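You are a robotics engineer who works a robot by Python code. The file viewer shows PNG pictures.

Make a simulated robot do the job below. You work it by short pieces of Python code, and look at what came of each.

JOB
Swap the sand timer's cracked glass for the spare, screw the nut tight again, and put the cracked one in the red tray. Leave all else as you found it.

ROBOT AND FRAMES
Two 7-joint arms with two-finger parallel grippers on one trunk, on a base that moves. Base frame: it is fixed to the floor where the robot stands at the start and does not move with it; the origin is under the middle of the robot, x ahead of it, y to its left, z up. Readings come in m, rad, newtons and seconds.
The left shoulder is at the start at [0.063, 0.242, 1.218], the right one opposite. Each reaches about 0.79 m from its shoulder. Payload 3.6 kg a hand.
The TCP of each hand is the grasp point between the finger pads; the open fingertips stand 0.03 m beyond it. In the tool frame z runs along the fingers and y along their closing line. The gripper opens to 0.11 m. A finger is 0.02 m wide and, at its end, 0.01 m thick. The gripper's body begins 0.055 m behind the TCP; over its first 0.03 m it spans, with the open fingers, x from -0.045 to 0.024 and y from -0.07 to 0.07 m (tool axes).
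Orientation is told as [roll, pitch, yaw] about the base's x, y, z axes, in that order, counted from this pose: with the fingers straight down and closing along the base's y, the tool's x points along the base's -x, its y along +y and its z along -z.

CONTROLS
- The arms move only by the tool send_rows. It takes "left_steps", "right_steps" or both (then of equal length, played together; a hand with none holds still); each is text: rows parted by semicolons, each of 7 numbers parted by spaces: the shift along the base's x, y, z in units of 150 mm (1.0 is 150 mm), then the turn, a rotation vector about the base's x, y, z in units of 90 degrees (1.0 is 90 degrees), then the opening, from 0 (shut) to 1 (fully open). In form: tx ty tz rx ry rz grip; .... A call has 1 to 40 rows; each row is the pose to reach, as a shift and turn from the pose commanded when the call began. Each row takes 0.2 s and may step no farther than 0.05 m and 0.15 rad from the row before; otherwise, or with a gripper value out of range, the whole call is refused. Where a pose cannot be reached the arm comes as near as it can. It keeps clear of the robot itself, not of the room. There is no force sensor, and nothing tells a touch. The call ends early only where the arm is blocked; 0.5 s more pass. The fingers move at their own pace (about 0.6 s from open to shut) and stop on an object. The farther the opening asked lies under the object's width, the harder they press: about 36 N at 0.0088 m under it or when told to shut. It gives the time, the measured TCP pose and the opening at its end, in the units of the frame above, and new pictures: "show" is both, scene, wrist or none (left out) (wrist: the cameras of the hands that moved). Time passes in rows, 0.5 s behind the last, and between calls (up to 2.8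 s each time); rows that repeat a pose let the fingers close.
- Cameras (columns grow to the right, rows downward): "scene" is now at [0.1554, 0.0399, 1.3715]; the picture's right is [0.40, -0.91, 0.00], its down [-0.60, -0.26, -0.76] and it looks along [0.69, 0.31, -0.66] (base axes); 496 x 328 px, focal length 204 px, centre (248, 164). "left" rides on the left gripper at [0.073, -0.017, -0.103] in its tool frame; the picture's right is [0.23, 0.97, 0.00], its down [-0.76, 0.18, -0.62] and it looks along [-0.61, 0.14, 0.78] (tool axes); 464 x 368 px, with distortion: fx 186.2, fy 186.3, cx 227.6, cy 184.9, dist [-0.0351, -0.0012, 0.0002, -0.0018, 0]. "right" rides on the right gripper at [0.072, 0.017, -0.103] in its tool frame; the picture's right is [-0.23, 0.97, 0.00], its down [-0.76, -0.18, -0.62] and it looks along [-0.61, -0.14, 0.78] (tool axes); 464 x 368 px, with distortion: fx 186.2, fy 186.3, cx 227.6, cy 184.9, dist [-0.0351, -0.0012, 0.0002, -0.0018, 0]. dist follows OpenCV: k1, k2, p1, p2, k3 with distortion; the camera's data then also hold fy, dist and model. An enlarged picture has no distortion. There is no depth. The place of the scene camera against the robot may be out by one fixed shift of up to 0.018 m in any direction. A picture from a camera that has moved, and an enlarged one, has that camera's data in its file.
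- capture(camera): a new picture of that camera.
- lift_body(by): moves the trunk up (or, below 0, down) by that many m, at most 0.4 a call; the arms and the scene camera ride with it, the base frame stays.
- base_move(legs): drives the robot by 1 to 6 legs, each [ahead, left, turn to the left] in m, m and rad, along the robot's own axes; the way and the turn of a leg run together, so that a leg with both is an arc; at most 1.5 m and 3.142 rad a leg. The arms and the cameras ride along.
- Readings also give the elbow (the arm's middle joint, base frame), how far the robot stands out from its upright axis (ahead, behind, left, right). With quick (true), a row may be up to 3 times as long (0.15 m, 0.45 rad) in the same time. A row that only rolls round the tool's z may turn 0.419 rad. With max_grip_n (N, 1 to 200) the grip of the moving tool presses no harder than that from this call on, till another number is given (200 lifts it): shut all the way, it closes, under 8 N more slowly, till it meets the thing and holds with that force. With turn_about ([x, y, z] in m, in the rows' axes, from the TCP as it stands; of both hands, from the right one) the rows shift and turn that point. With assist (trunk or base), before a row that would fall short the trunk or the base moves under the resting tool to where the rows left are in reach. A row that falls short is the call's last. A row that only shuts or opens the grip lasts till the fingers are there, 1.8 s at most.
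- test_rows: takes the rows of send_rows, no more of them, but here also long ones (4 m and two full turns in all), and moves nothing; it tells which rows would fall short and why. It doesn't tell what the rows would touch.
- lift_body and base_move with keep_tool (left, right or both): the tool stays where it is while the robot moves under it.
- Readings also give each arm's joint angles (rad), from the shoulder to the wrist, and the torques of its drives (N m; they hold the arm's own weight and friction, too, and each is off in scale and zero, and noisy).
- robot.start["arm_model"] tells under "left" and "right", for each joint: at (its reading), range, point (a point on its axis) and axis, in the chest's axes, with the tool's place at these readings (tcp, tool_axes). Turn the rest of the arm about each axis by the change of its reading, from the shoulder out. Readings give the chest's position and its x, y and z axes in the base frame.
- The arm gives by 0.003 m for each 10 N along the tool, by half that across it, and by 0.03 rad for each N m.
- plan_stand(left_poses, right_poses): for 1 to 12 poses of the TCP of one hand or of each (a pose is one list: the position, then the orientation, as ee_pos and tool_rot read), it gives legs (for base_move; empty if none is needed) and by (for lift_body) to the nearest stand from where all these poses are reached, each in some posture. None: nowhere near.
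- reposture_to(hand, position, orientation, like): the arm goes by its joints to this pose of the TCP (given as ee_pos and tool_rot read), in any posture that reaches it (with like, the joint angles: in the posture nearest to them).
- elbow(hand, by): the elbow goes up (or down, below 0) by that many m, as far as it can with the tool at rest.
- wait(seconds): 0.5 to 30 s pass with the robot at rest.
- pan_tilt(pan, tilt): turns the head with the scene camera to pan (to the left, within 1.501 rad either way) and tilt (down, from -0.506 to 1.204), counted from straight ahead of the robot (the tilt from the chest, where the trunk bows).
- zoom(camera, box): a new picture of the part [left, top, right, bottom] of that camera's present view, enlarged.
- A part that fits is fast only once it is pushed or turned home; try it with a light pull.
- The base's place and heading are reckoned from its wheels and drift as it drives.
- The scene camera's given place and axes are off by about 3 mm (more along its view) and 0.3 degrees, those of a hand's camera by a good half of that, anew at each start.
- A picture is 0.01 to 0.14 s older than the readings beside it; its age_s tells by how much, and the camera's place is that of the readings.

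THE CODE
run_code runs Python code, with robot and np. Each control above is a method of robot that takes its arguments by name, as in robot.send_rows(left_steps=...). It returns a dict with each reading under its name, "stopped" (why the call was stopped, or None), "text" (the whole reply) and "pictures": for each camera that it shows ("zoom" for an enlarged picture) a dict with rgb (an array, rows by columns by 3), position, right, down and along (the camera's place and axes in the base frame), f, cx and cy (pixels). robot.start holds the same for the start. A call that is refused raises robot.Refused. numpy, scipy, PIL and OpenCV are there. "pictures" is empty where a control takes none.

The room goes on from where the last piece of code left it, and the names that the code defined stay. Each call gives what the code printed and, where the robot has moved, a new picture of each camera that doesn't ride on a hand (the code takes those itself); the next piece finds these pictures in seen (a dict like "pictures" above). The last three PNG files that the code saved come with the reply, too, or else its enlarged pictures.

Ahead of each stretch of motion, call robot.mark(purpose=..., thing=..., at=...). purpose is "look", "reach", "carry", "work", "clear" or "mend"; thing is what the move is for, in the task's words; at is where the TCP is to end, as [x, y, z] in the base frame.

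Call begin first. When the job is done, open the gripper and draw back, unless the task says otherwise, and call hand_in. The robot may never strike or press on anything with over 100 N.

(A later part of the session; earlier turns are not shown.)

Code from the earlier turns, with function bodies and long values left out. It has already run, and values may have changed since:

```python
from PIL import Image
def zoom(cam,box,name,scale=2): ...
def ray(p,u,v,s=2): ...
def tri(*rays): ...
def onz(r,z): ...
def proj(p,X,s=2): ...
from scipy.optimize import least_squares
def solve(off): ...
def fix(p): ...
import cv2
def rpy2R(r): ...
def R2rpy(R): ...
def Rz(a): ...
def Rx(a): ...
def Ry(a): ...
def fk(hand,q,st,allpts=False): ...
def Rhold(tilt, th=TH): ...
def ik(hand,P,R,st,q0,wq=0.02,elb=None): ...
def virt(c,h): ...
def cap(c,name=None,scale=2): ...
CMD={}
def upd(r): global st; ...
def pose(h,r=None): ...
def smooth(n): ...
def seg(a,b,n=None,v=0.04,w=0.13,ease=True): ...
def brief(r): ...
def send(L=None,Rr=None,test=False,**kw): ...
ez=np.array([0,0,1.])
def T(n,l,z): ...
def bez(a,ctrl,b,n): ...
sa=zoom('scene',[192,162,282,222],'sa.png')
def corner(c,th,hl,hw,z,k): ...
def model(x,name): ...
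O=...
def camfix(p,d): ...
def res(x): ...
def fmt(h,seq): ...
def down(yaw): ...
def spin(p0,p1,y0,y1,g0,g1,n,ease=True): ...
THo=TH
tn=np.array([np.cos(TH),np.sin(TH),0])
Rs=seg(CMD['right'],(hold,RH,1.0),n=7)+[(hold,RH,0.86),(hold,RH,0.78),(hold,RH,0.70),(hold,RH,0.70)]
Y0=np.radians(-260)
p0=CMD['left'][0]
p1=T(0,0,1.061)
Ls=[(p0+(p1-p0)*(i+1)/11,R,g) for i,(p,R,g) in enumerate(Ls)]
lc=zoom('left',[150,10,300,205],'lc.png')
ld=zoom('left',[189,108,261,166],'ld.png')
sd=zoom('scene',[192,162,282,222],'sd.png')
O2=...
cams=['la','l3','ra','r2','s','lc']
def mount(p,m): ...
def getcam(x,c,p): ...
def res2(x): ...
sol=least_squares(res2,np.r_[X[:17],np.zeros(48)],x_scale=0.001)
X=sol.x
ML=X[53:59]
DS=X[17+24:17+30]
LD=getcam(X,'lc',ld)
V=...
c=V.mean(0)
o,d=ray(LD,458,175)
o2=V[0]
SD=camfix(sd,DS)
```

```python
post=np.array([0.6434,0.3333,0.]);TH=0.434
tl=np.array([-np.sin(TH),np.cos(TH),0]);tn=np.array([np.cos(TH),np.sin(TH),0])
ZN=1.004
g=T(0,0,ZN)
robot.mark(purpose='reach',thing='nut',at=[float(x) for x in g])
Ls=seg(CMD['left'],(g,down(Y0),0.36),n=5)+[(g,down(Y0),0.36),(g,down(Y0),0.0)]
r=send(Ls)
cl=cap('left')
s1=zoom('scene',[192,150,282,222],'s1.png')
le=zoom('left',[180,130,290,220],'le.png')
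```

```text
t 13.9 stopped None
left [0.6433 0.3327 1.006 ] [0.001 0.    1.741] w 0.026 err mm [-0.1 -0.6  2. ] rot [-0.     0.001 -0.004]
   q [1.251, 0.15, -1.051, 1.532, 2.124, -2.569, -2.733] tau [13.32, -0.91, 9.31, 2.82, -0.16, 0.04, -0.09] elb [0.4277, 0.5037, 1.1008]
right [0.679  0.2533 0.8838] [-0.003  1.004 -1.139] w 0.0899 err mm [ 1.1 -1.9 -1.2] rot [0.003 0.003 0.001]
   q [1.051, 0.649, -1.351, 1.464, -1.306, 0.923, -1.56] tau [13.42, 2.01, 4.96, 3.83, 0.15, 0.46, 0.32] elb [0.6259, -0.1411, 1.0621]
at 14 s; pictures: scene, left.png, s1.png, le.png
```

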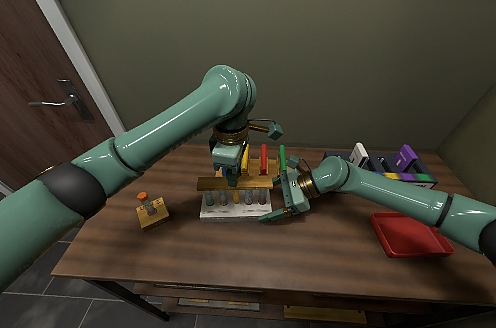

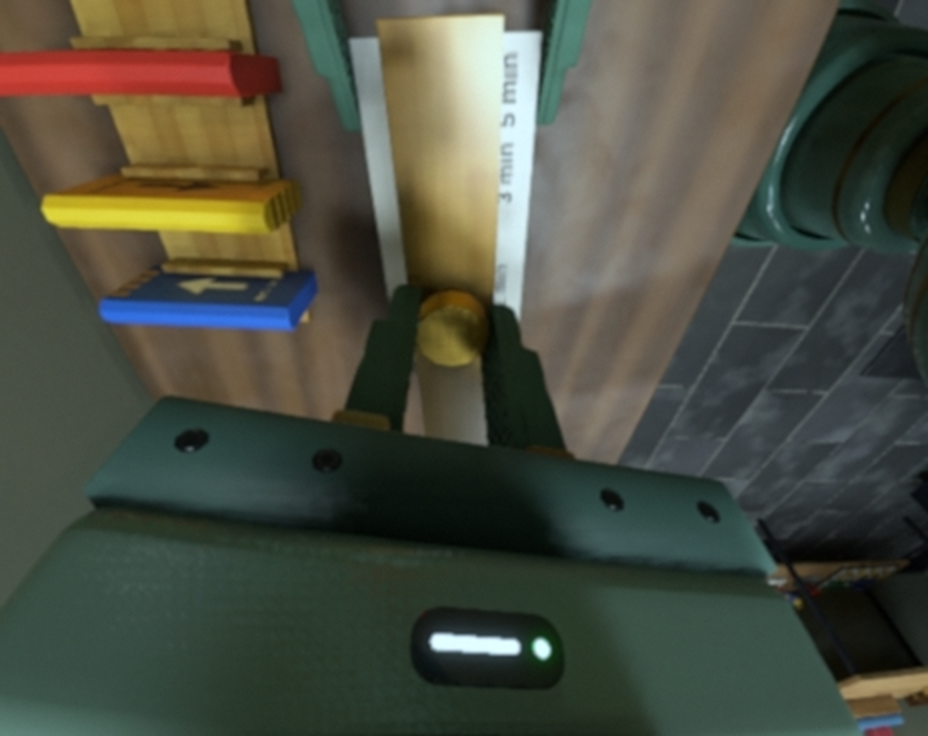

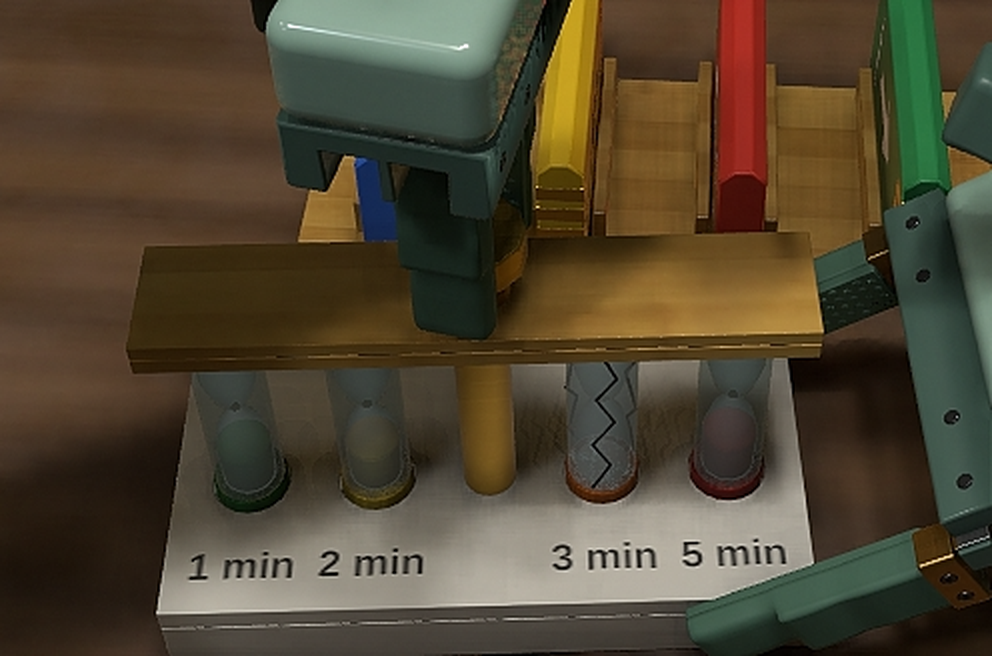

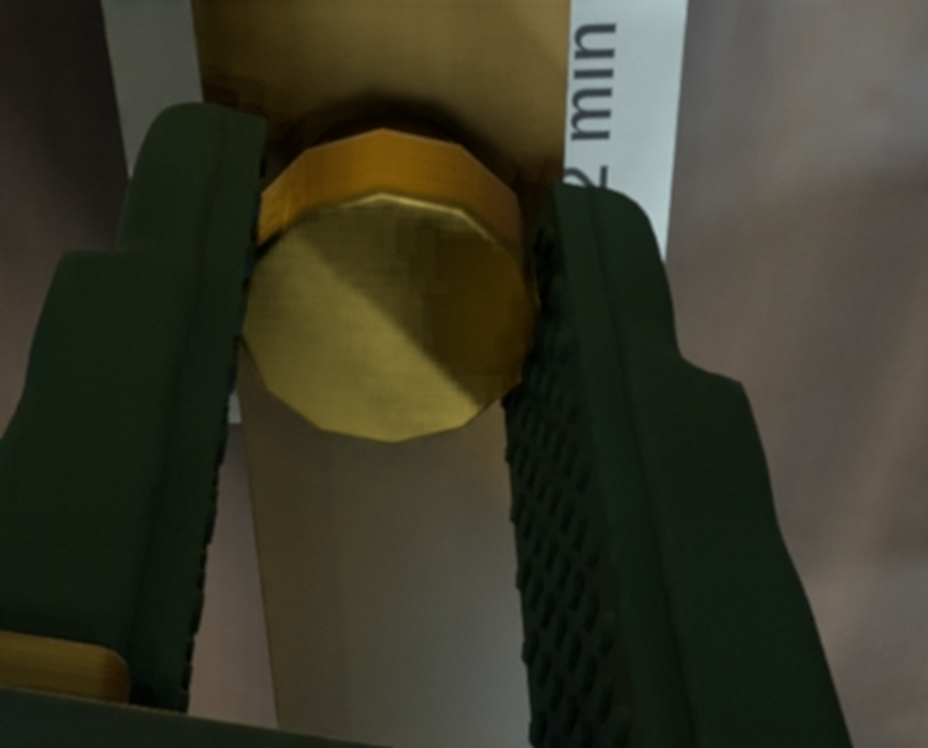

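```python
LE=mount(le,ML)
V=np.array([onz(ray(LE,*p),0.9918) for p in [(383,193),(461,207),(521,257),(538,326),(520,383),(463,427),(391,441),(320,431),(266,391),(244,331),(256,252),(303,209)]]);c=V.mean(0)
print(c,np.linalg.norm(V-c,axis=1));p,R=pose('left');print('in tool',R.T@(c-p))
NUT0=(V.copy(),le)
robot.mark(purpose='work',thing='nut (unscrew)',at=[float(x) for x in T(0,0,ZN+0.001)])
Y1=Y0+np.radians(90)
Ls=spin(T(0,0,ZN),T(0,0,ZN+0.0004),Y0,Y1,0,0,10)
r=send(Ls)
s1=zoom('scene',[192,150,282,222],'s1.png')
le=zoom('left',[180,130,290,220],'le.png')
```

```text
[0.6417 0.335  0.9918] [0.0136 0.0138 0.0138 0.0137 0.014  0.0138 0.0136 0.014  0.0139 0.0134 0.0141 0.0141]
in tool [-0.0026  0.0011  0.0142]
t 16.3 stopped None
left [0.6432 0.3326 1.0062] [ 0.003 -0.004 -2.964] w 0.026 err mm [-0.2 -0.7  1.8] rot [-0.004  0.003  0.003]
   q [1.436, 0.225, -1.307, 1.531, 2.089, -2.197, -1.342] tau [14.36, -0.36, 10.66, 1.47, -0.27, 0.25, -0.04] elb [0.4325, 0.5285, 1.151]
right [0.6788 0.2531 0.8838] [ 0.     1.003 -1.141] w 0.0899 err mm [ 0.9 -2.1 -1.2] rot [ 0.003  0.001 -0.003]
   q [1.049, 0.649, -1.351, 1.464, -1.306, 0.922, -1.56] tau [12.88, 1.72, 5.6, 3.96, 0.52, 0.31, 0.02] elb [0.6247, -0.1454, 1.0661]
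at 16 s; pictures: scene, s1.png, le.png
```

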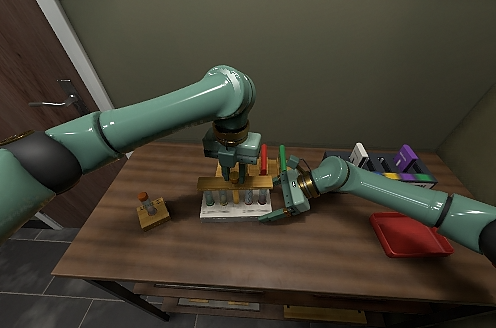

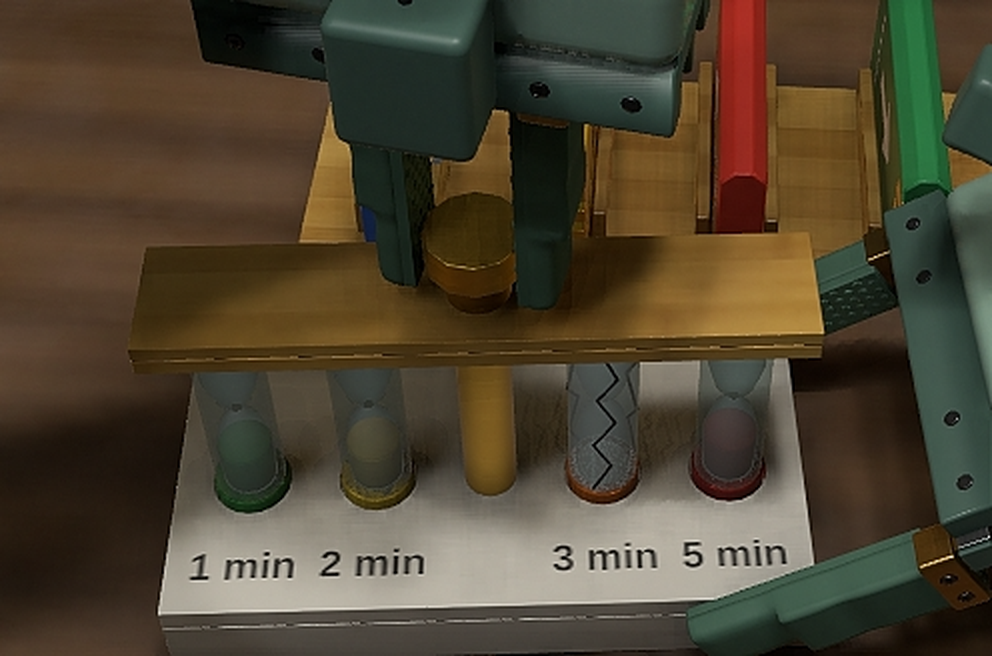

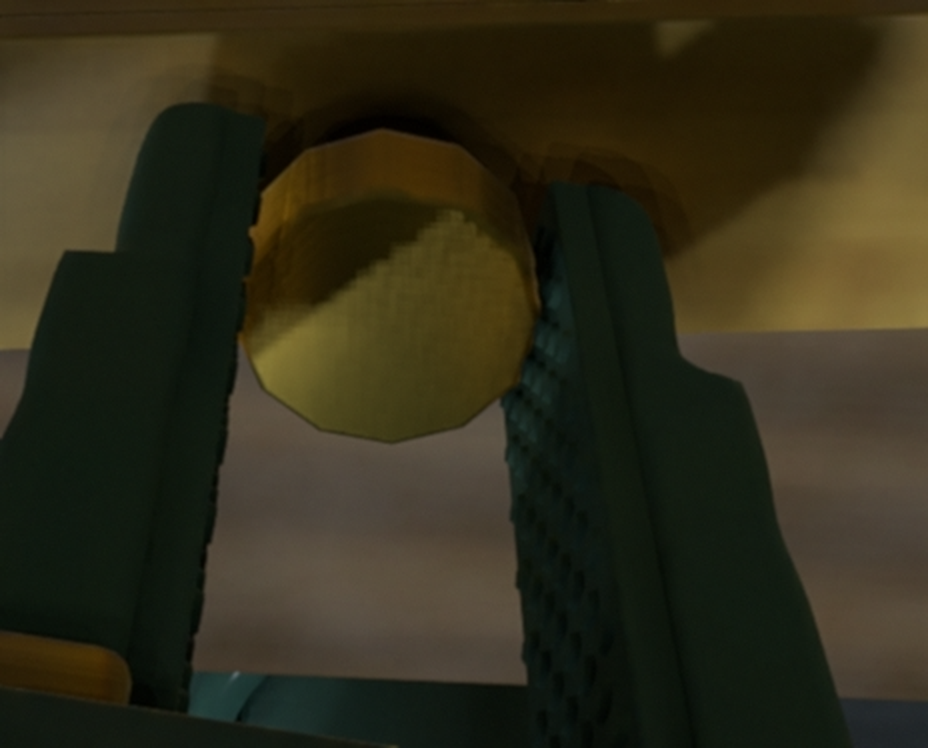

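```python
S90=s1
Y2=Y0+np.radians(300)
Ls=spin(T(0,0,ZN+0.0004),T(0,0,ZN+0.0016),Y1,Y2,0,0,14)
r=send(Ls)
s1=zoom('scene',[192,150,282,222],'s1.png')
le=zoom('left',[180,130,290,220],'le.png')
```

```text
t 19.4 stopped None
left [0.6433 0.3323 1.0071] [0.003 0.003 0.699] w 0.026 err mm [-0.1 -1.   1.5] rot [0.    0.004 0.001]
   q [1.904, 0.204, -1.927, 1.532, 2.246, -1.517, 1.995] tau [15.22, 1.17, 10.8, -2.27, -0.13, 0.05, -0.04] elb [0.44, 0.5233, 1.2738]
right [0.6787 0.2531 0.8838] [ 0.     1.003 -1.141] w 0.0899 err mm [ 0.8 -2.1 -1.2] rot [ 0.003  0.001 -0.003]
   q [1.051, 0.651, -1.353, 1.47, -1.309, 0.92, -1.553] tau [13.5, 1.96, 5.37, 3.0, 0.35, 0.61, -0.04] elb [0.6248, -0.1417, 1.0649]
at 19 s; pictures: scene, s1.png, le.png
```

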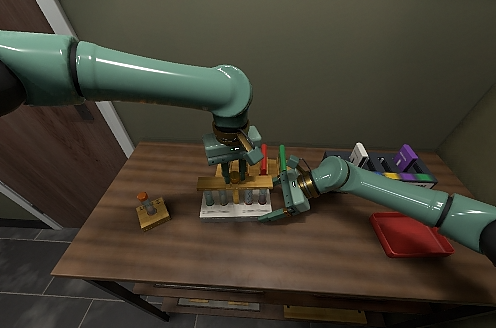

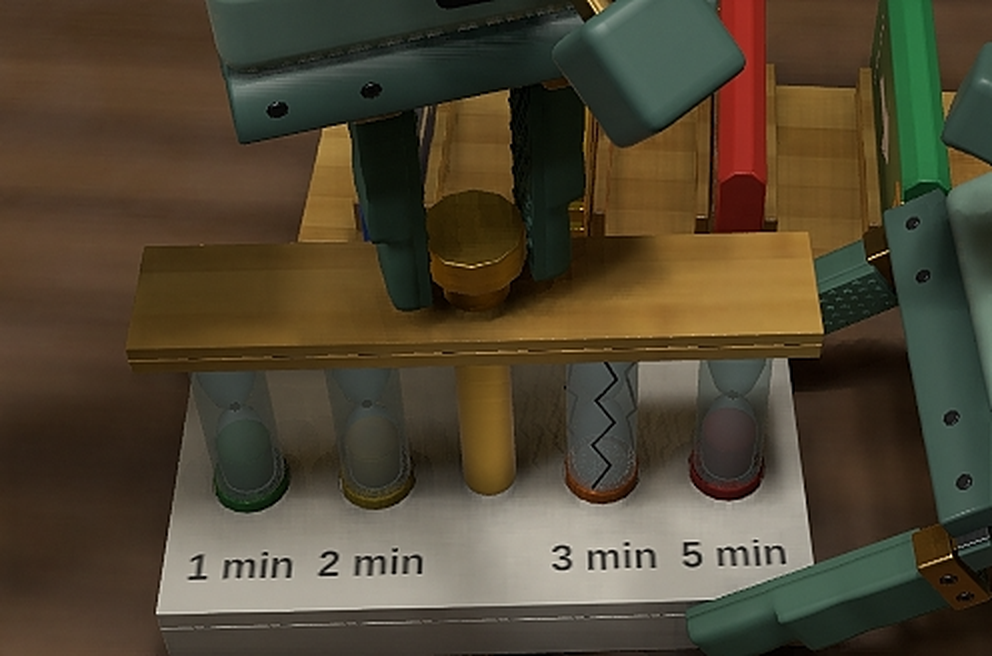

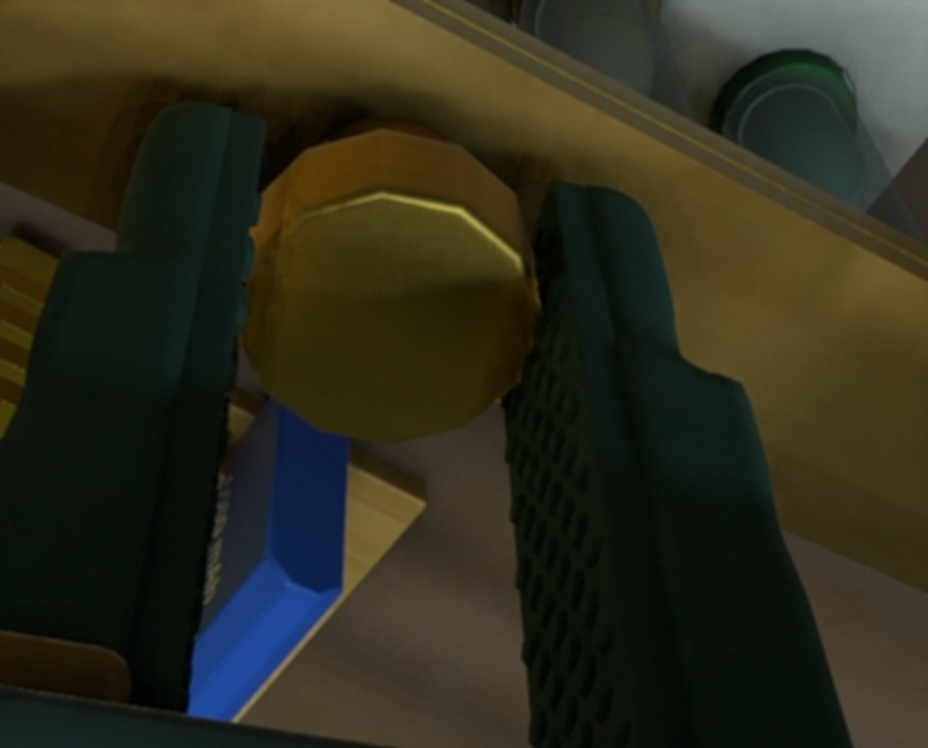

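```python
se=zoom('scene',[192,162,282,222],'se.png')
def crop2(ps,box,k,name):
    ims=[Image.fromarray(p['rgb']).crop(box).resize(((box[2]-box[0])*k,(box[3]-box[1])*k),Image.BICUBIC) for p in ps]
    W=sum(i.width for i in ims);o=Image.new('RGB',(W,ims[0].height));x=0
    for i in ims:o.paste(i,(x,0));x+=i.width
    a=np.clip(255*(np.array(o)/255.)**0.7*1.1,0,255).astype(np.uint8)
    Image.fromarray(a).save(name)
crop2([sa,sd,se],(195,40,275,160),6,'cmp.png')
for p in (sa,sd,se): print(p['position'],p['along'],p['f'],p['cx'],p['cy'])
```

```text
[0.3554 0.1852 1.3634] [ 0.6424  0.2729 -0.7161] 1112.8 308.1 10.9
[0.3553 0.1852 1.364 ] [ 0.6423  0.2729 -0.7162] 1112.8 308.1 10.9
[0.3553 0.1852 1.3638] [ 0.6424  0.2729 -0.7161] 1112.8 308.1 10.9
at 19 s; pictures: se.png, cmp.png
```

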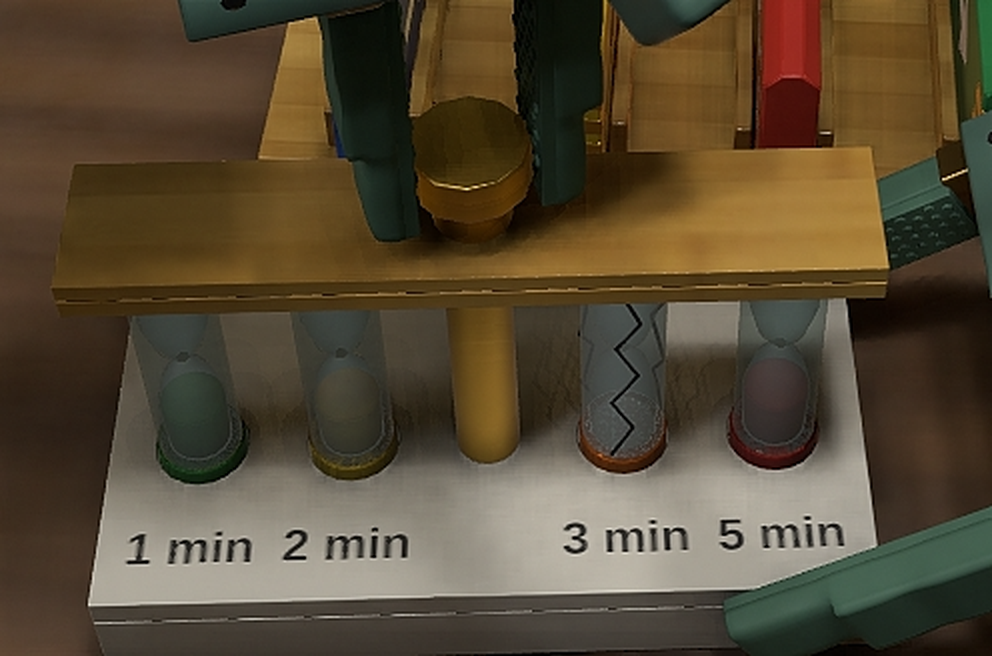

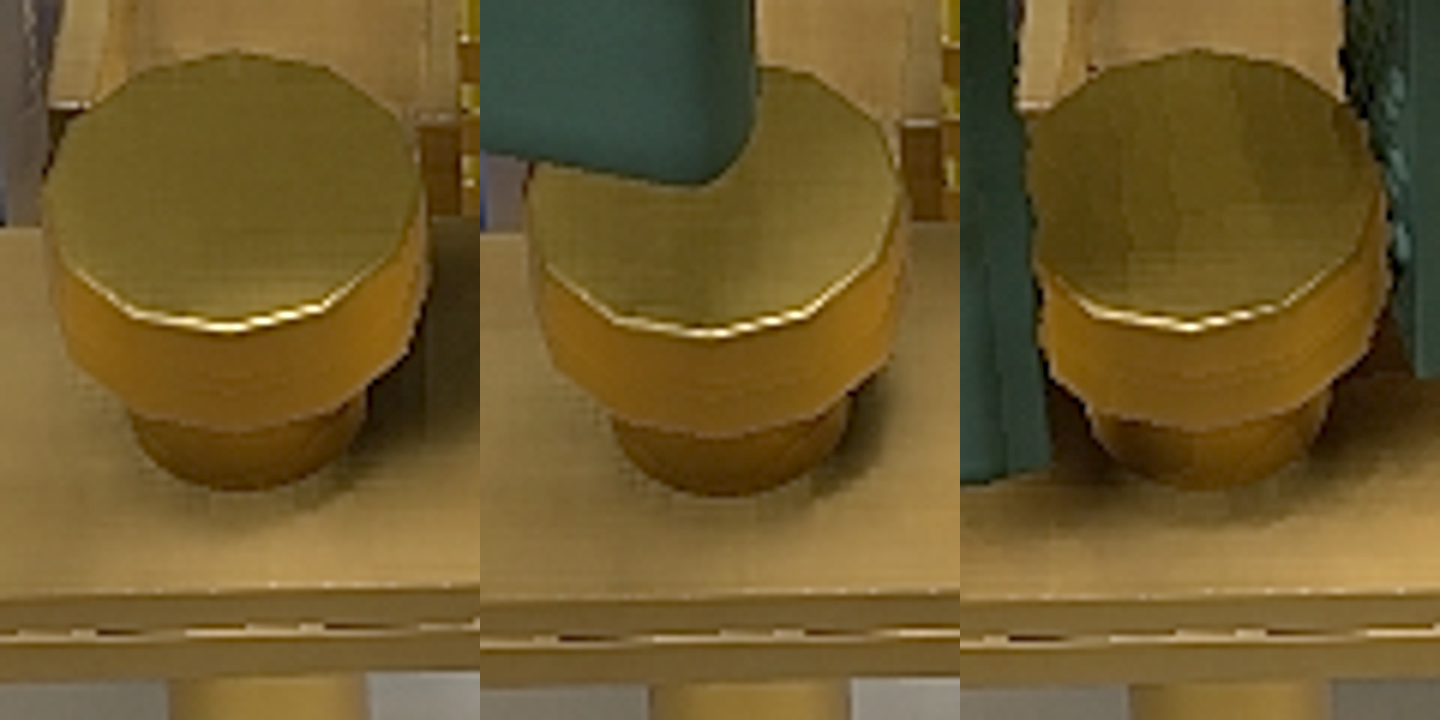

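```python
def smooth2(n,k=2):
    w=np.ones(n)
    for i in range(k): w[i]=w[-1-i]=(i+1)/(k+1)
    return np.cumsum(w)/w.sum()
def roll(z0,z1,y0,y1,g,n=None,c=None,k=1):
    c=post if c is None else c
    if n is None: n=int(np.ceil(abs(y1-y0)/0.40))+k
    return [(np.array([c[0],c[1],z0+(z1-z0)*t]),down(y0+(y1-y0)*t),g) for t in smooth2(n,k)]
Y3=Y0+2*np.pi
z=ZN+0.0016
A=roll(z,z+0.0004,Y2,Y3,0)
A+=[(A[-1][0],A[-1][1],0.36)]
A+=roll(z+0.0004,ZN+0.0011,Y3,Y0,0.36)
print(len(A))
_=send(A,test=True)
```

```text
22
every row is in reach
at 19 s; pictures: scene
```

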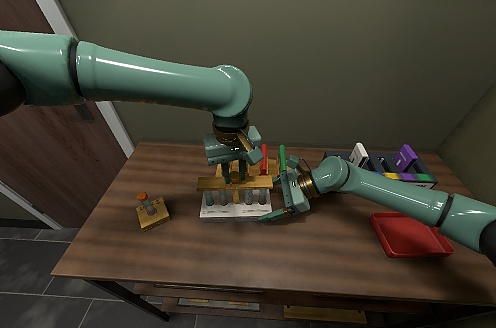

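```python
robot.mark(purpose='work',thing='nut (unscrew)',at=[float(x) for x in T(0,0,ZN+0.0011)])
A+=[(A[-1][0],A[-1][1],0.36),(A[-1][0],A[-1][1],0.0)]
r=send(A)
se2=zoom('scene',[192,162,282,222],'se.png')
le=zoom('left',[180,130,290,220],'le.png')
```

```text
t 24.9 stopped None
left [0.6431 0.3322 1.0069] [0.002 0.002 1.74 ] w 0.0261 err mm [-0.3 -1.1  1.8] rot [-0.002  0.002 -0.005]
   q [1.257, 0.15, -1.047, 1.534, 2.136, -2.578, -2.726] tau [13.93, -0.81, 8.73, 2.06, -0.33, -0.13, -0.02] elb [0.43, 0.5048, 1.0976]
right [0.6785 0.2529 0.8837] [-0.002  1.003 -1.143] w 0.0899 err mm [ 0.6 -2.3 -1.3] rot [ 0.002  0.002 -0.004]
   q [1.052, 0.653, -1.353, 1.473, -1.309, 0.916, -1.548] tau [13.52, 2.45, 6.24, 3.83, 0.35, -0.35, 0.29] elb [0.6255, -0.1442, 1.065]
at 25 s; pictures: scene, se.png, le.png
```

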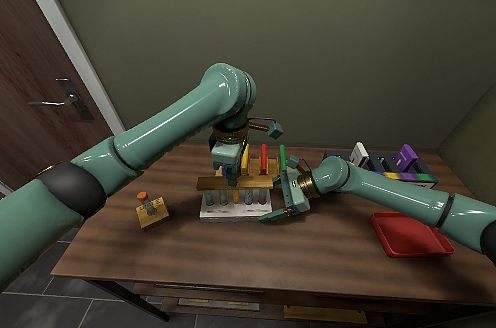

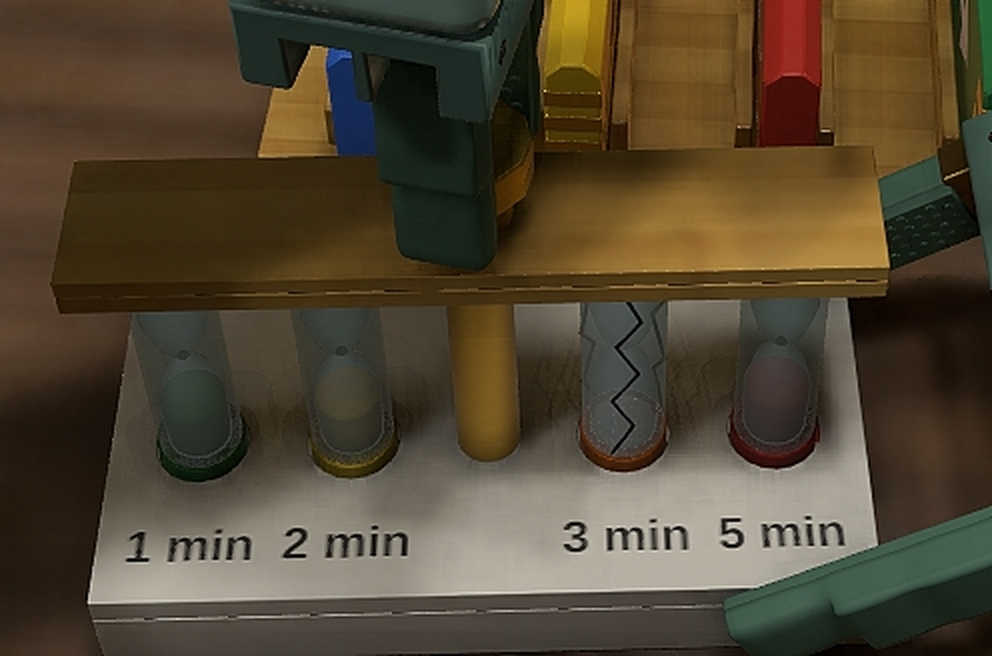

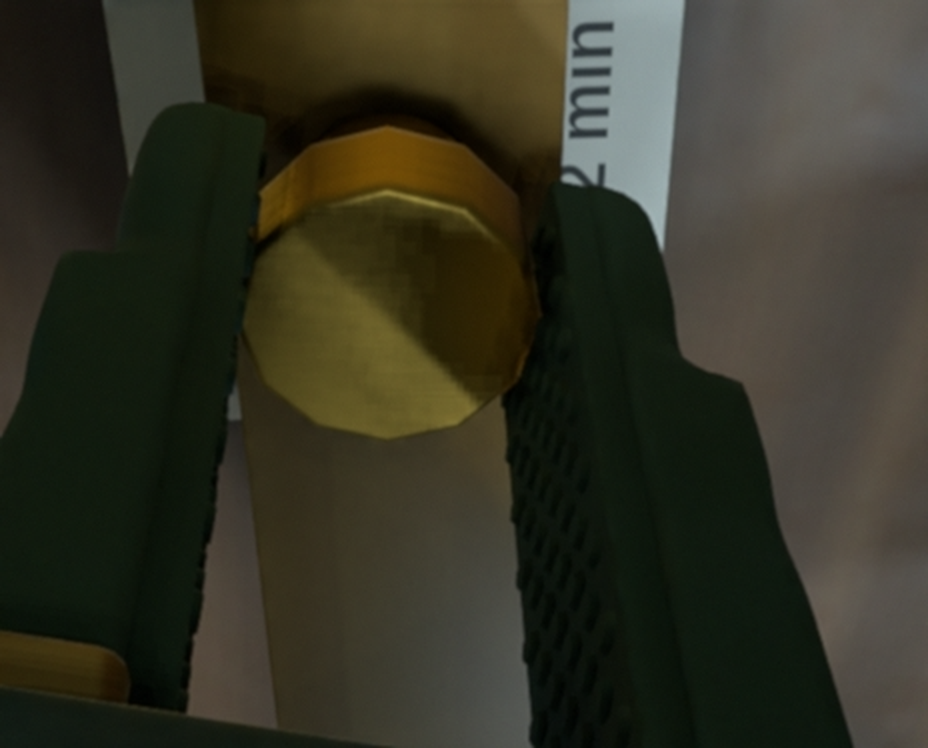

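```python
z=ZN+0.0011
A=roll(z,z+0.0011,Y0,Y3,0,k=2)
for i,dz in zip(range(-4,0),(0.0004,0.0009,0.0015,0.002)): A[i]=(A[i][0]+[0,0,dz],A[i][1],0)
r=send(A)
se3=zoom('scene',[192,162,282,222],'se.png')
lf=zoom('left',[140,60,330,220],'le.png')
```

```text
t 29.0 stopped None
left [0.6435 0.3319 1.0068] [0.001 0.002 1.746] w 0.0261 err mm [ 0.1 -1.4 -1.4] rot [-0.002  0.001  0.001]
   q [2.054, 0.136, -2.129, 1.538, 2.361, -1.311, 2.908] tau [14.71, 1.89, 9.66, -3.72, -0.23, 0.13, -0.03] elb [0.4426, 0.5059, 1.3149]
right [0.6785 0.2528 0.8837] [-0.002  1.003 -1.143] w 0.0899 err mm [ 0.6 -2.4 -1.3] rot [ 0.002  0.002 -0.004]
   q [1.051, 0.653, -1.353, 1.471, -1.309, 0.918, -1.552] tau [14.31, 2.08, 6.33, 3.37, 0.23, -0.01, -0.03] elb [0.6255, -0.1442, 1.065]
at 29 s; pictures: scene, se.png, le.png
```

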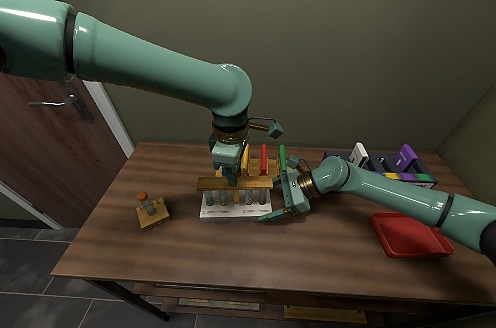

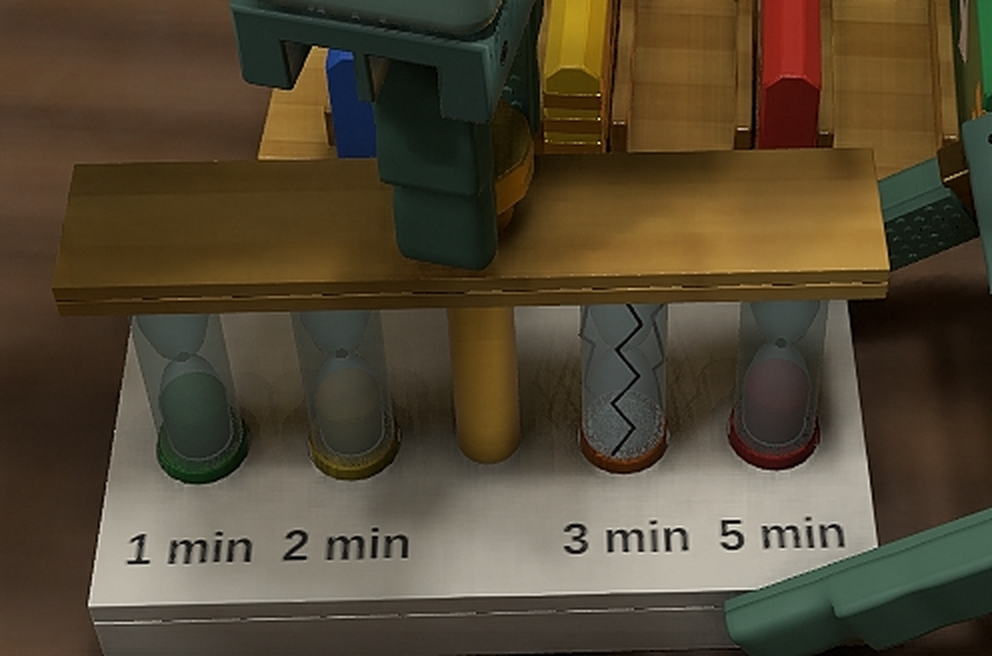

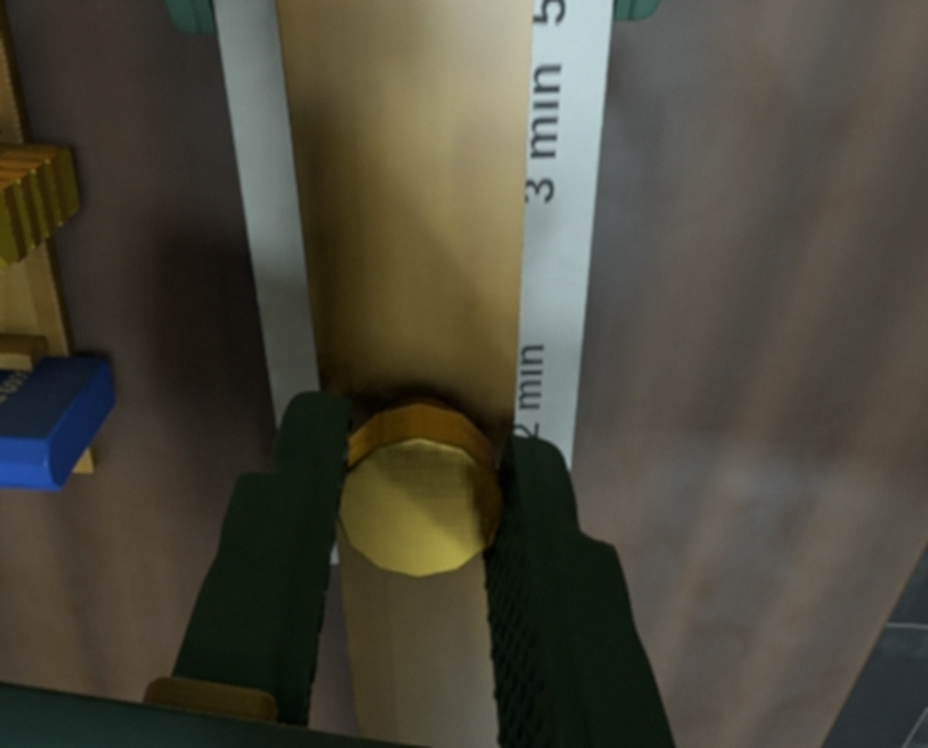

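```python
crop2([sd,se2,se3],(215,40,295,160),6,'cmp.png')
def shift(a,b,box):
    g=lambda p:cv2.cvtColor(p['rgb'],cv2.COLOR_RGB2GRAY).astype(np.float32)[box[1]:box[3],box[0]:box[2]]
    w=np.eye(2,3,dtype=np.float32)
    try:
        _,w=cv2.findTransformECC(g(a),g(b),w,cv2.MOTION_TRANSLATION,(3,100,1e-5),None,3)
    except Exception as e: return None
    return w[:,2].round(2)
for n,b in dict(se=se,se2=se2,se3=se3).items():
    print(n,b['position'],'rack',shift(sd,b,(360,5,425,70)),'barL',shift(sd,b,(15,70,80,165)),'textL',shift(sd,b,(55,255,210,290)),'textR',shift(sd,b,(275,250,380,282)),'barR',shift(sd,b,(400,120,450,155)))
print('nut 2->3',shift(se2,se3,(248,60,270,115)),'finger',shift(se2,se3,(190,85,250,140)))
```

```text
se [0.3553 0.1852 1.3638] rack [-0.03  0.  ] barL [-0.25 -0.31] textL [-0.16 -0.14] textR [-0.07  0.18] barR [0.18 0.01]
se2 [0.3551 0.1852 1.3628] rack [ 0.2  -1.11] barL [ 0.35 -2.41] textL [-0.23 -1.16] textR [ 0.06 -0.51] barR [ 0.52 -0.57]
se3 [0.3553 0.1852 1.3636] rack [-0.03 -0.1 ] barL [ 0.09 -0.51] textL [0.06 0.04] textR [0.16 0.46] barR [0.5 0.5]
nut 2->3 [-0.15  0.14] finger [0.25 0.27]
at 29 s; pictures: cmp.png
```

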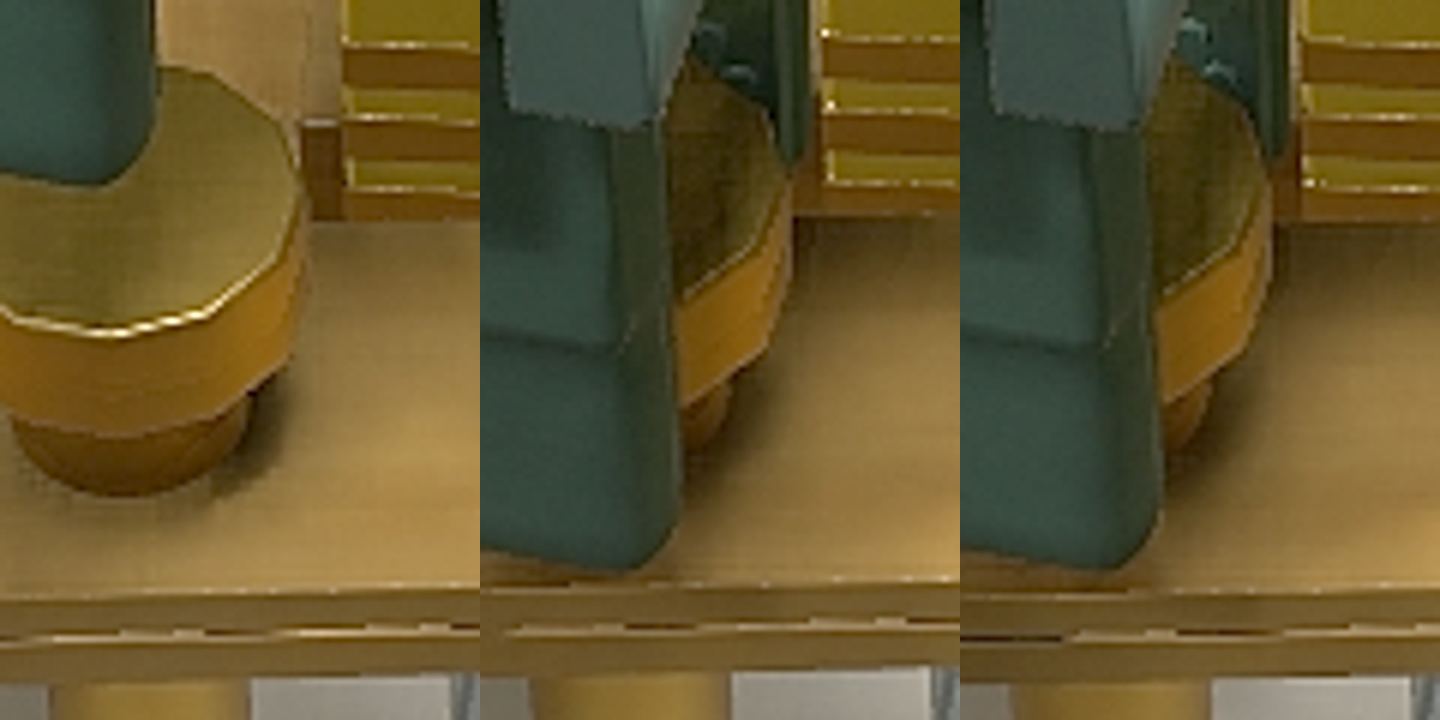

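```python
p,R,g=CMD['left']
r=send(seg(CMD['left'],(p+[0,0,0.004],R,0),n=3))
se4=zoom('scene',[192,162,282,222],'se.png')
crop2([sd,se3,se4],(215,40,295,160),6,'cmp.png')
b=se4;print(b['position'],'rack',shift(sd,b,(360,5,425,70)),'barL',shift(sd,b,(15,70,80,165)),'textL',shift(sd,b,(55,255,210,290)),'textR',shift(sd,b,(275,250,380,282)),'barR',shift(sd,b,(400,120,450,155)))
print('nut',shift(se3,se4,(248,60,270,115)),'finger',shift(se3,se4,(190,85,250,140)))
```

```text
t 30.0 stopped None
left [0.6438 0.3337 1.0098] [0.005 0.    1.743] w 0.0261 err mm [ 0.4  0.4 -2.4] rot [-0.001  0.005 -0.002]
   q [2.054, 0.134, -2.128, 1.532, 2.368, -1.318, 2.906] tau [19.38, 2.97, 14.46, -4.58, -0.04, -0.05, -0.1] elb [0.4397, 0.5037, 1.3153]
right [0.6795 0.2538 0.8839] [-0.006  1.006 -1.146] w 0.0899 err mm [ 1.6 -1.4 -1.1] rot [ 0.004  0.005 -0.003]
   q [1.052, 0.651, -1.351, 1.47, -1.306, 0.922, -1.553] tau [12.83, 2.2, 5.7, 2.58, 0.19, 0.06, -0.04] elb [0.6251, -0.1431, 1.0619]
[0.3567 0.1859 1.3633] rack [0.37 0.09] barL [-0.67 -2.85] textL [-0.95 -1.69] textR [-0.58 -1.11] barR [ 0.05 -1.52]
nut [-0.12 -2.52] finger [-0.43 -2.57]
at 30 s; pictures: scene, se.png, cmp.png
```

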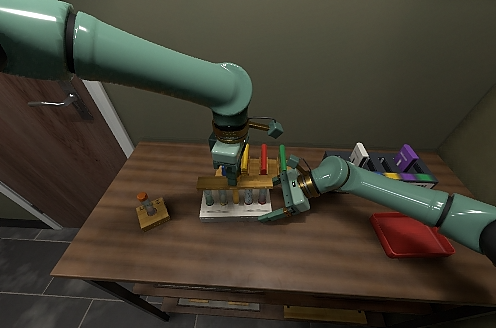

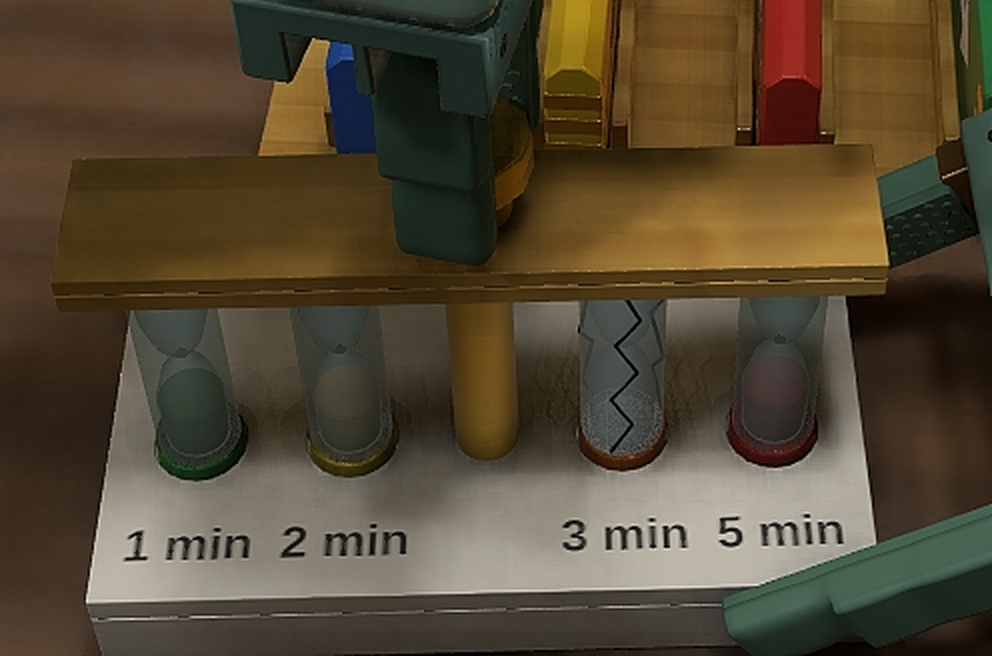

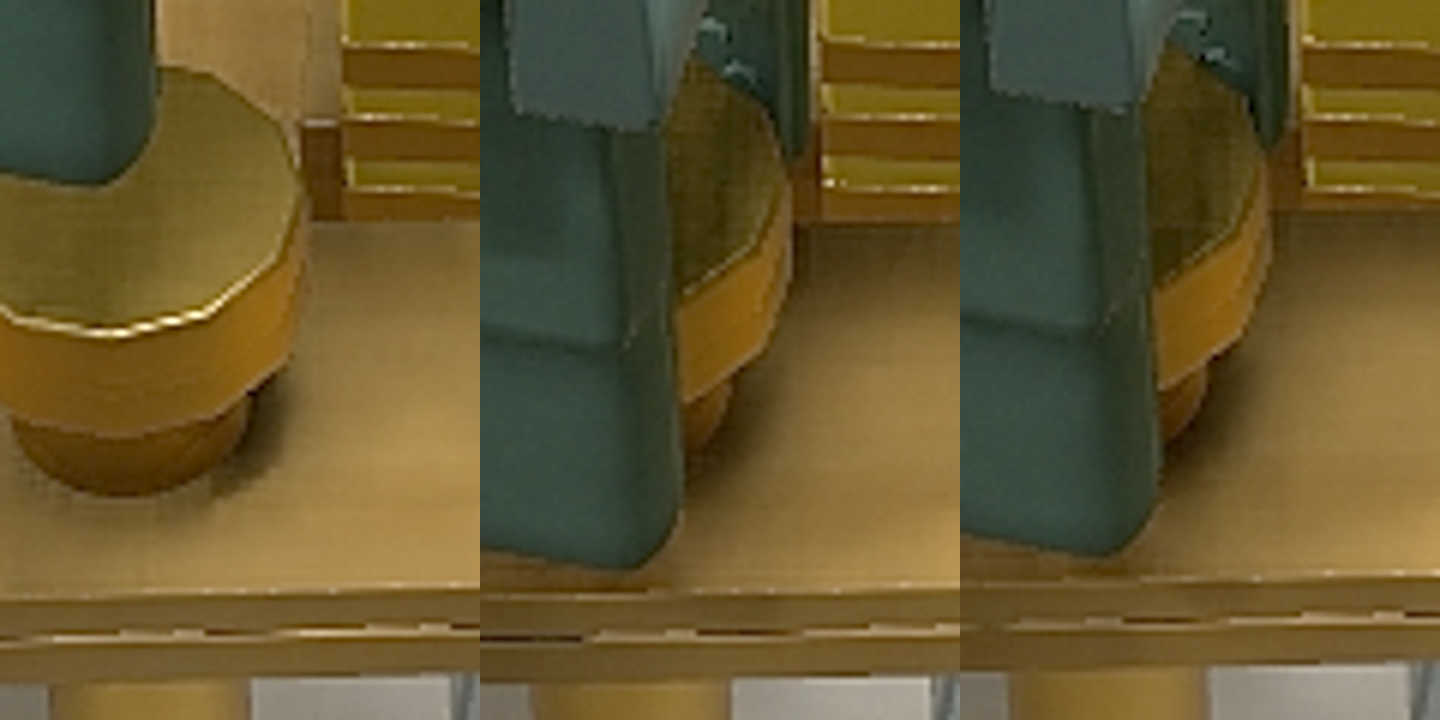

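```python
z=ZN+0.0021
A=[(T(0,0,z+0.003),down(Y3),0),(T(0,0,z+0.001),down(Y3),0),(T(0,0,z+0.001),down(Y3),0.36)]
A+=roll(z+0.001,z,Y3,Y0,0.36,k=2)
A+=[(A[-1][0],A[-1][1],0.36),(A[-1][0],A[-1][1],0.0)]
r=send(A)
se5=zoom('scene',[192,162,282,222],'se.png')
A=roll(z,z+0.0025,Y0,Y3,0,k=2)
for i,dz in zip(range(-4,0),(0.0005,0.0012,0.002,0.003)): A[i]=(A[i][0]+[0,0,dz],A[i][1],0)
r=send(A)
se6=zoom('scene',[192,162,282,222],'se.png')
crop2([sd,se5,se6],(215,40,295,160),6,'cmp.png')
def chk(b): print(b['position'],'rack',shift(sd,b,(360,5,425,70)),'barL',shift(sd,b,(15,70,80,165)),'textL',shift(sd,b,(55,255,210,290)),'textR',shift(sd,b,(275,250,380,282)),'barR',shift(sd,b,(400,120,450,155)),'nut',shift(se3,b,(248,60,270,115)),'finger',shift(se3,b,(190,85,250,140)))
chk(se5);chk(se6)
```

```text
t 35.3 stopped None
left [0.6435 0.3317 1.0076] [0.004 0.005 1.742] w 0.0261 err mm [ 0.1 -1.6  1.5] rot [-0.006  0.003 -0.003]
   q [1.26, 0.15, -1.047, 1.534, 2.14, -2.576, -2.724] tau [13.26, -0.96, 9.09, 2.75, -0.14, 0.0, -0.03] elb [0.4288, 0.502, 1.1017]
right [0.6792 0.2536 0.8837] [-0.002  1.003 -1.142] w 0.0899 err mm [ 1.3 -1.6 -1.3] rot [ 0.002  0.002 -0.003]
   q [1.052, 0.653, -1.351, 1.473, -1.309, 0.916, -1.55] tau [12.47, 2.37, 5.19, 3.28, 0.35, 0.72, -0.13] elb [0.6261, -0.1445, 1.0665]
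t 39.5 stopped None
left [0.6452 0.3335 1.0087] [0.007 0.004 1.749] w 0.0261 err mm [ 1.8  0.2 -2.9] rot [-0.005  0.006  0.004]
   q [2.058, 0.133, -2.138, 1.532, 2.374, -1.302, 2.897] tau [18.2, 2.68, 12.99, -4.33, -0.15, 0.1, -0.02] elb [0.4386, 0.4997, 1.3186]
right [0.6792 0.2534 0.8838] [-0.006  1.004 -1.145] w 0.0899 err mm [ 1.3 -1.8 -1.2] rot [ 0.002  0.005 -0.002]
   q [1.049, 0.649, -1.353, 1.464, -1.306, 0.922, -1.557] tau [13.27, 2.4, 5.37, 3.01, 0.25, 0.35, -0.1] elb [0.625, -0.1443, 1.0673]
[0.3558 0.1856 1.3624] rack [ 0.41 -1.11] barL [-0.42 -3.88] textL [-0.96 -2.27] textR [-0.59 -1.61] barR [-0.17 -1.93] nut [-0.6  -2.71] finger [ 0.12 -2.13]
[0.3557 0.1855 1.3648] rack [0.  1.1] barL [ 0.19 -1.06] textL [-0.09 -0.18] textR [-0.34  0.11] barR [-0.4   0.02] nut [-0.36 -1.61] finger [ 0.62 -1.28]
at 39 s; pictures: scene, se.png, cmp.png
```

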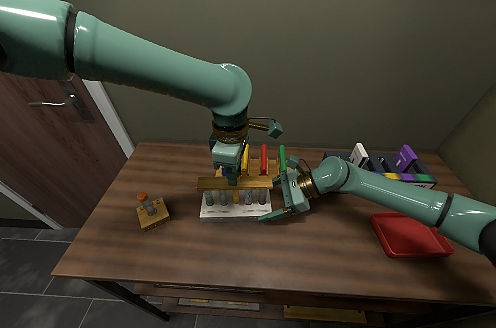

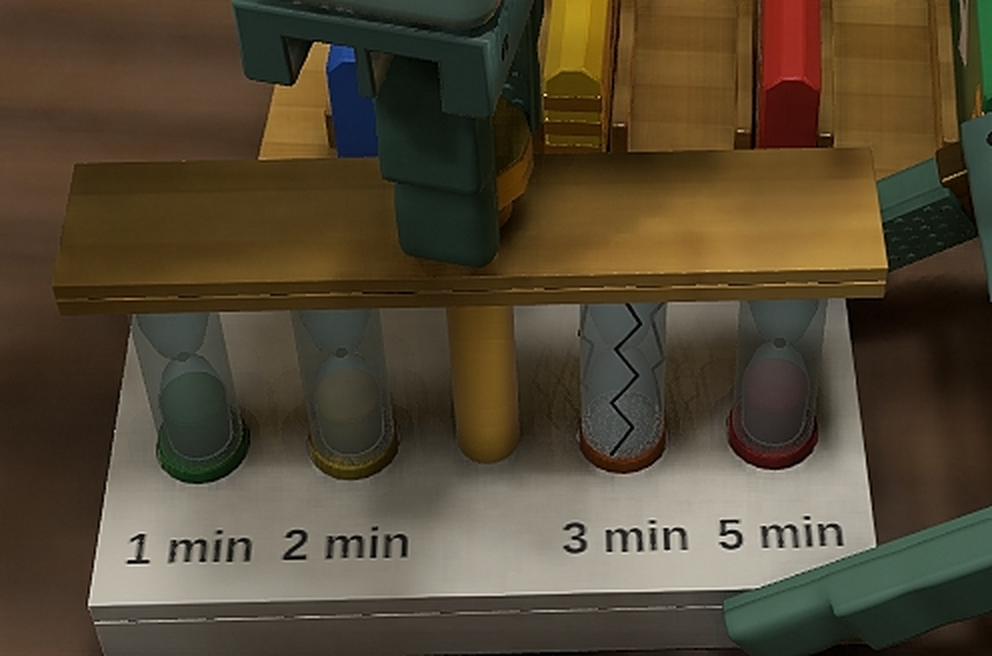

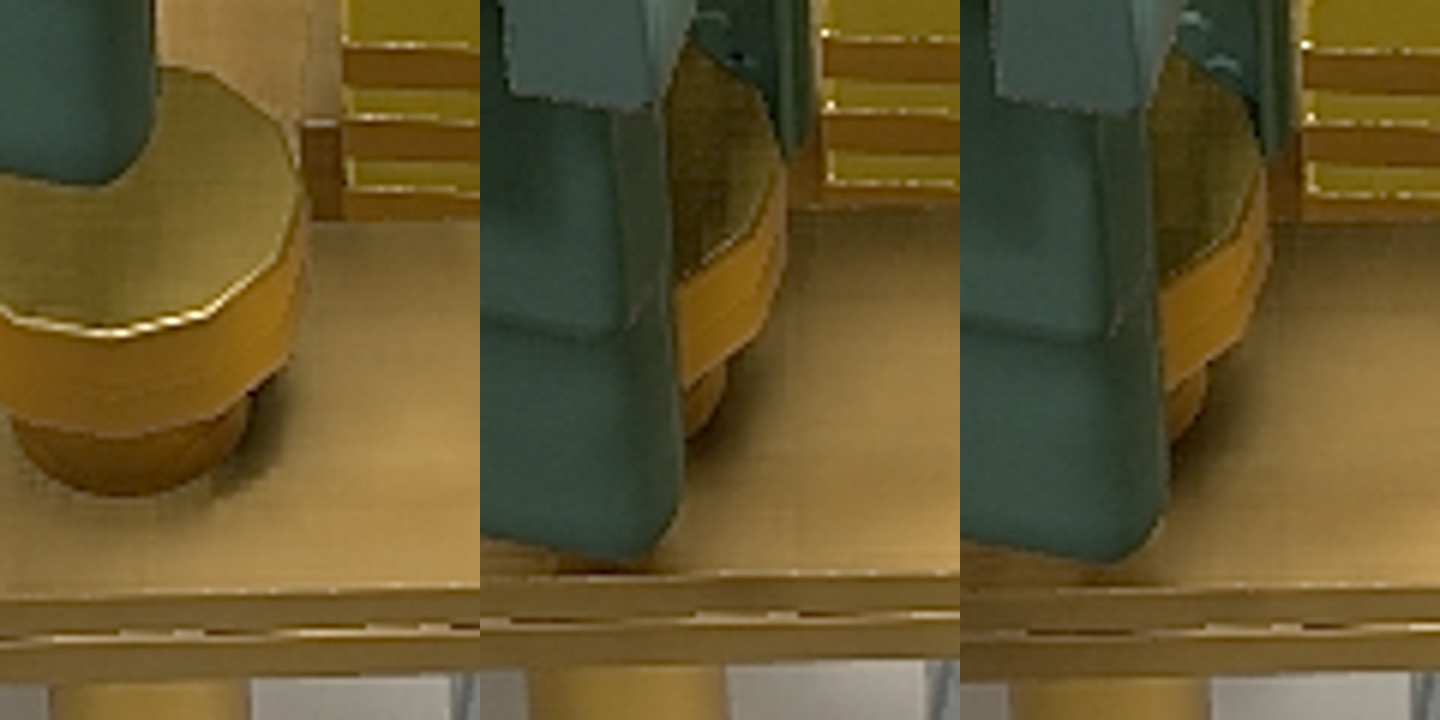

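```python
def stroke(k):
    # k turns are done; let go, wind back, grip, turn once more with a light pull at the end
    z=ZN+0.001*k;p,R,g=CMD['left']
    A=[(T(0,0,z+0.002),R,0),(T(0,0,z+0.002),R,0.36)]
    A+=roll(z+0.002,z,Y3,Y0,0.36,k=1)
    A+=[(A[-1][0],A[-1][1],0.36),(A[-1][0],A[-1][1],0.0)]
    B=roll(z,z+0.0025,Y0,Y3,0,k=2)
    for i,dz in zip(range(-4,0),(0.0005,0.0012,0.002,0.003)): B[i]=(B[i][0]+[0,0,dz],B[i][1],0)
    return A,B
A,B=stroke(3)
r=send(A);r=send(B)
se7=zoom('scene',[192,162,282,222],'se.png')
crop2([sd,se6,se7],(215,40,295,160),6,'cmp.png');chk(se7)
```

```text
t 44.6 stopped None
left [0.6437 0.3328 1.0102] [0.004 0.005 1.745] w 0.026 err mm [ 0.3 -0.5  3.2] rot [-0.006  0.003 -0.   ]
   q [1.25, 0.143, -1.033, 1.532, 2.143, -2.597, -2.71] tau [13.67, -0.55, 9.04, 2.59, -0.3, -0.05, -0.05] elb [0.4327, 0.5015, 1.1001]
right [0.6788 0.253  0.8836] [-0.003  1.001 -1.145] w 0.0899 err mm [ 0.9 -2.2 -1.4] rot [ 0.     0.002 -0.005]
   q [1.051, 0.651, -1.353, 1.47, -1.309, 0.916, -1.55] tau [13.84, 1.66, 5.62, 3.36, 0.35, 0.56, -0.07] elb [0.6244, -0.1465, 1.0661]
t 48.8 stopped None
left [0.6432 0.3316 1.0099] [0.001 0.006 1.753] w 0.026 err mm [-0.2 -1.7 -2.6] rot [-0.006 -0.     0.008]
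   q [2.066, 0.136, -2.131, 1.541, 2.372, -1.309, 2.911] tau [17.27, 3.24, 10.5, -4.08, -0.19, -0.38, -0.05] elb [0.4379, 0.5042, 1.317]
right [0.679  0.253  0.8836] [-0.003  1.001 -1.141] w 0.0899 err mm [ 1.1 -2.2 -1.4] rot [ 0.     0.002 -0.001]
   q [1.054, 0.654, -1.353, 1.477, -1.311, 0.916, -1.546] tau [14.46, 1.93, 5.34, 2.69, 0.0, 0.24, 0.38] elb [0.6259, -0.1437, 1.0627]
[0.3565 0.1853 1.362 ] rack [-0.15 -1.07] barL [-1.48 -2.15] textL [-0.92 -0.85] textR [-0.3  -0.56] barR [ 0.1  -1.09] nut [-0.62 -4.63] finger [ 0.94 -4.48]
at 49 s; pictures: scene, se.png, cmp.png
```

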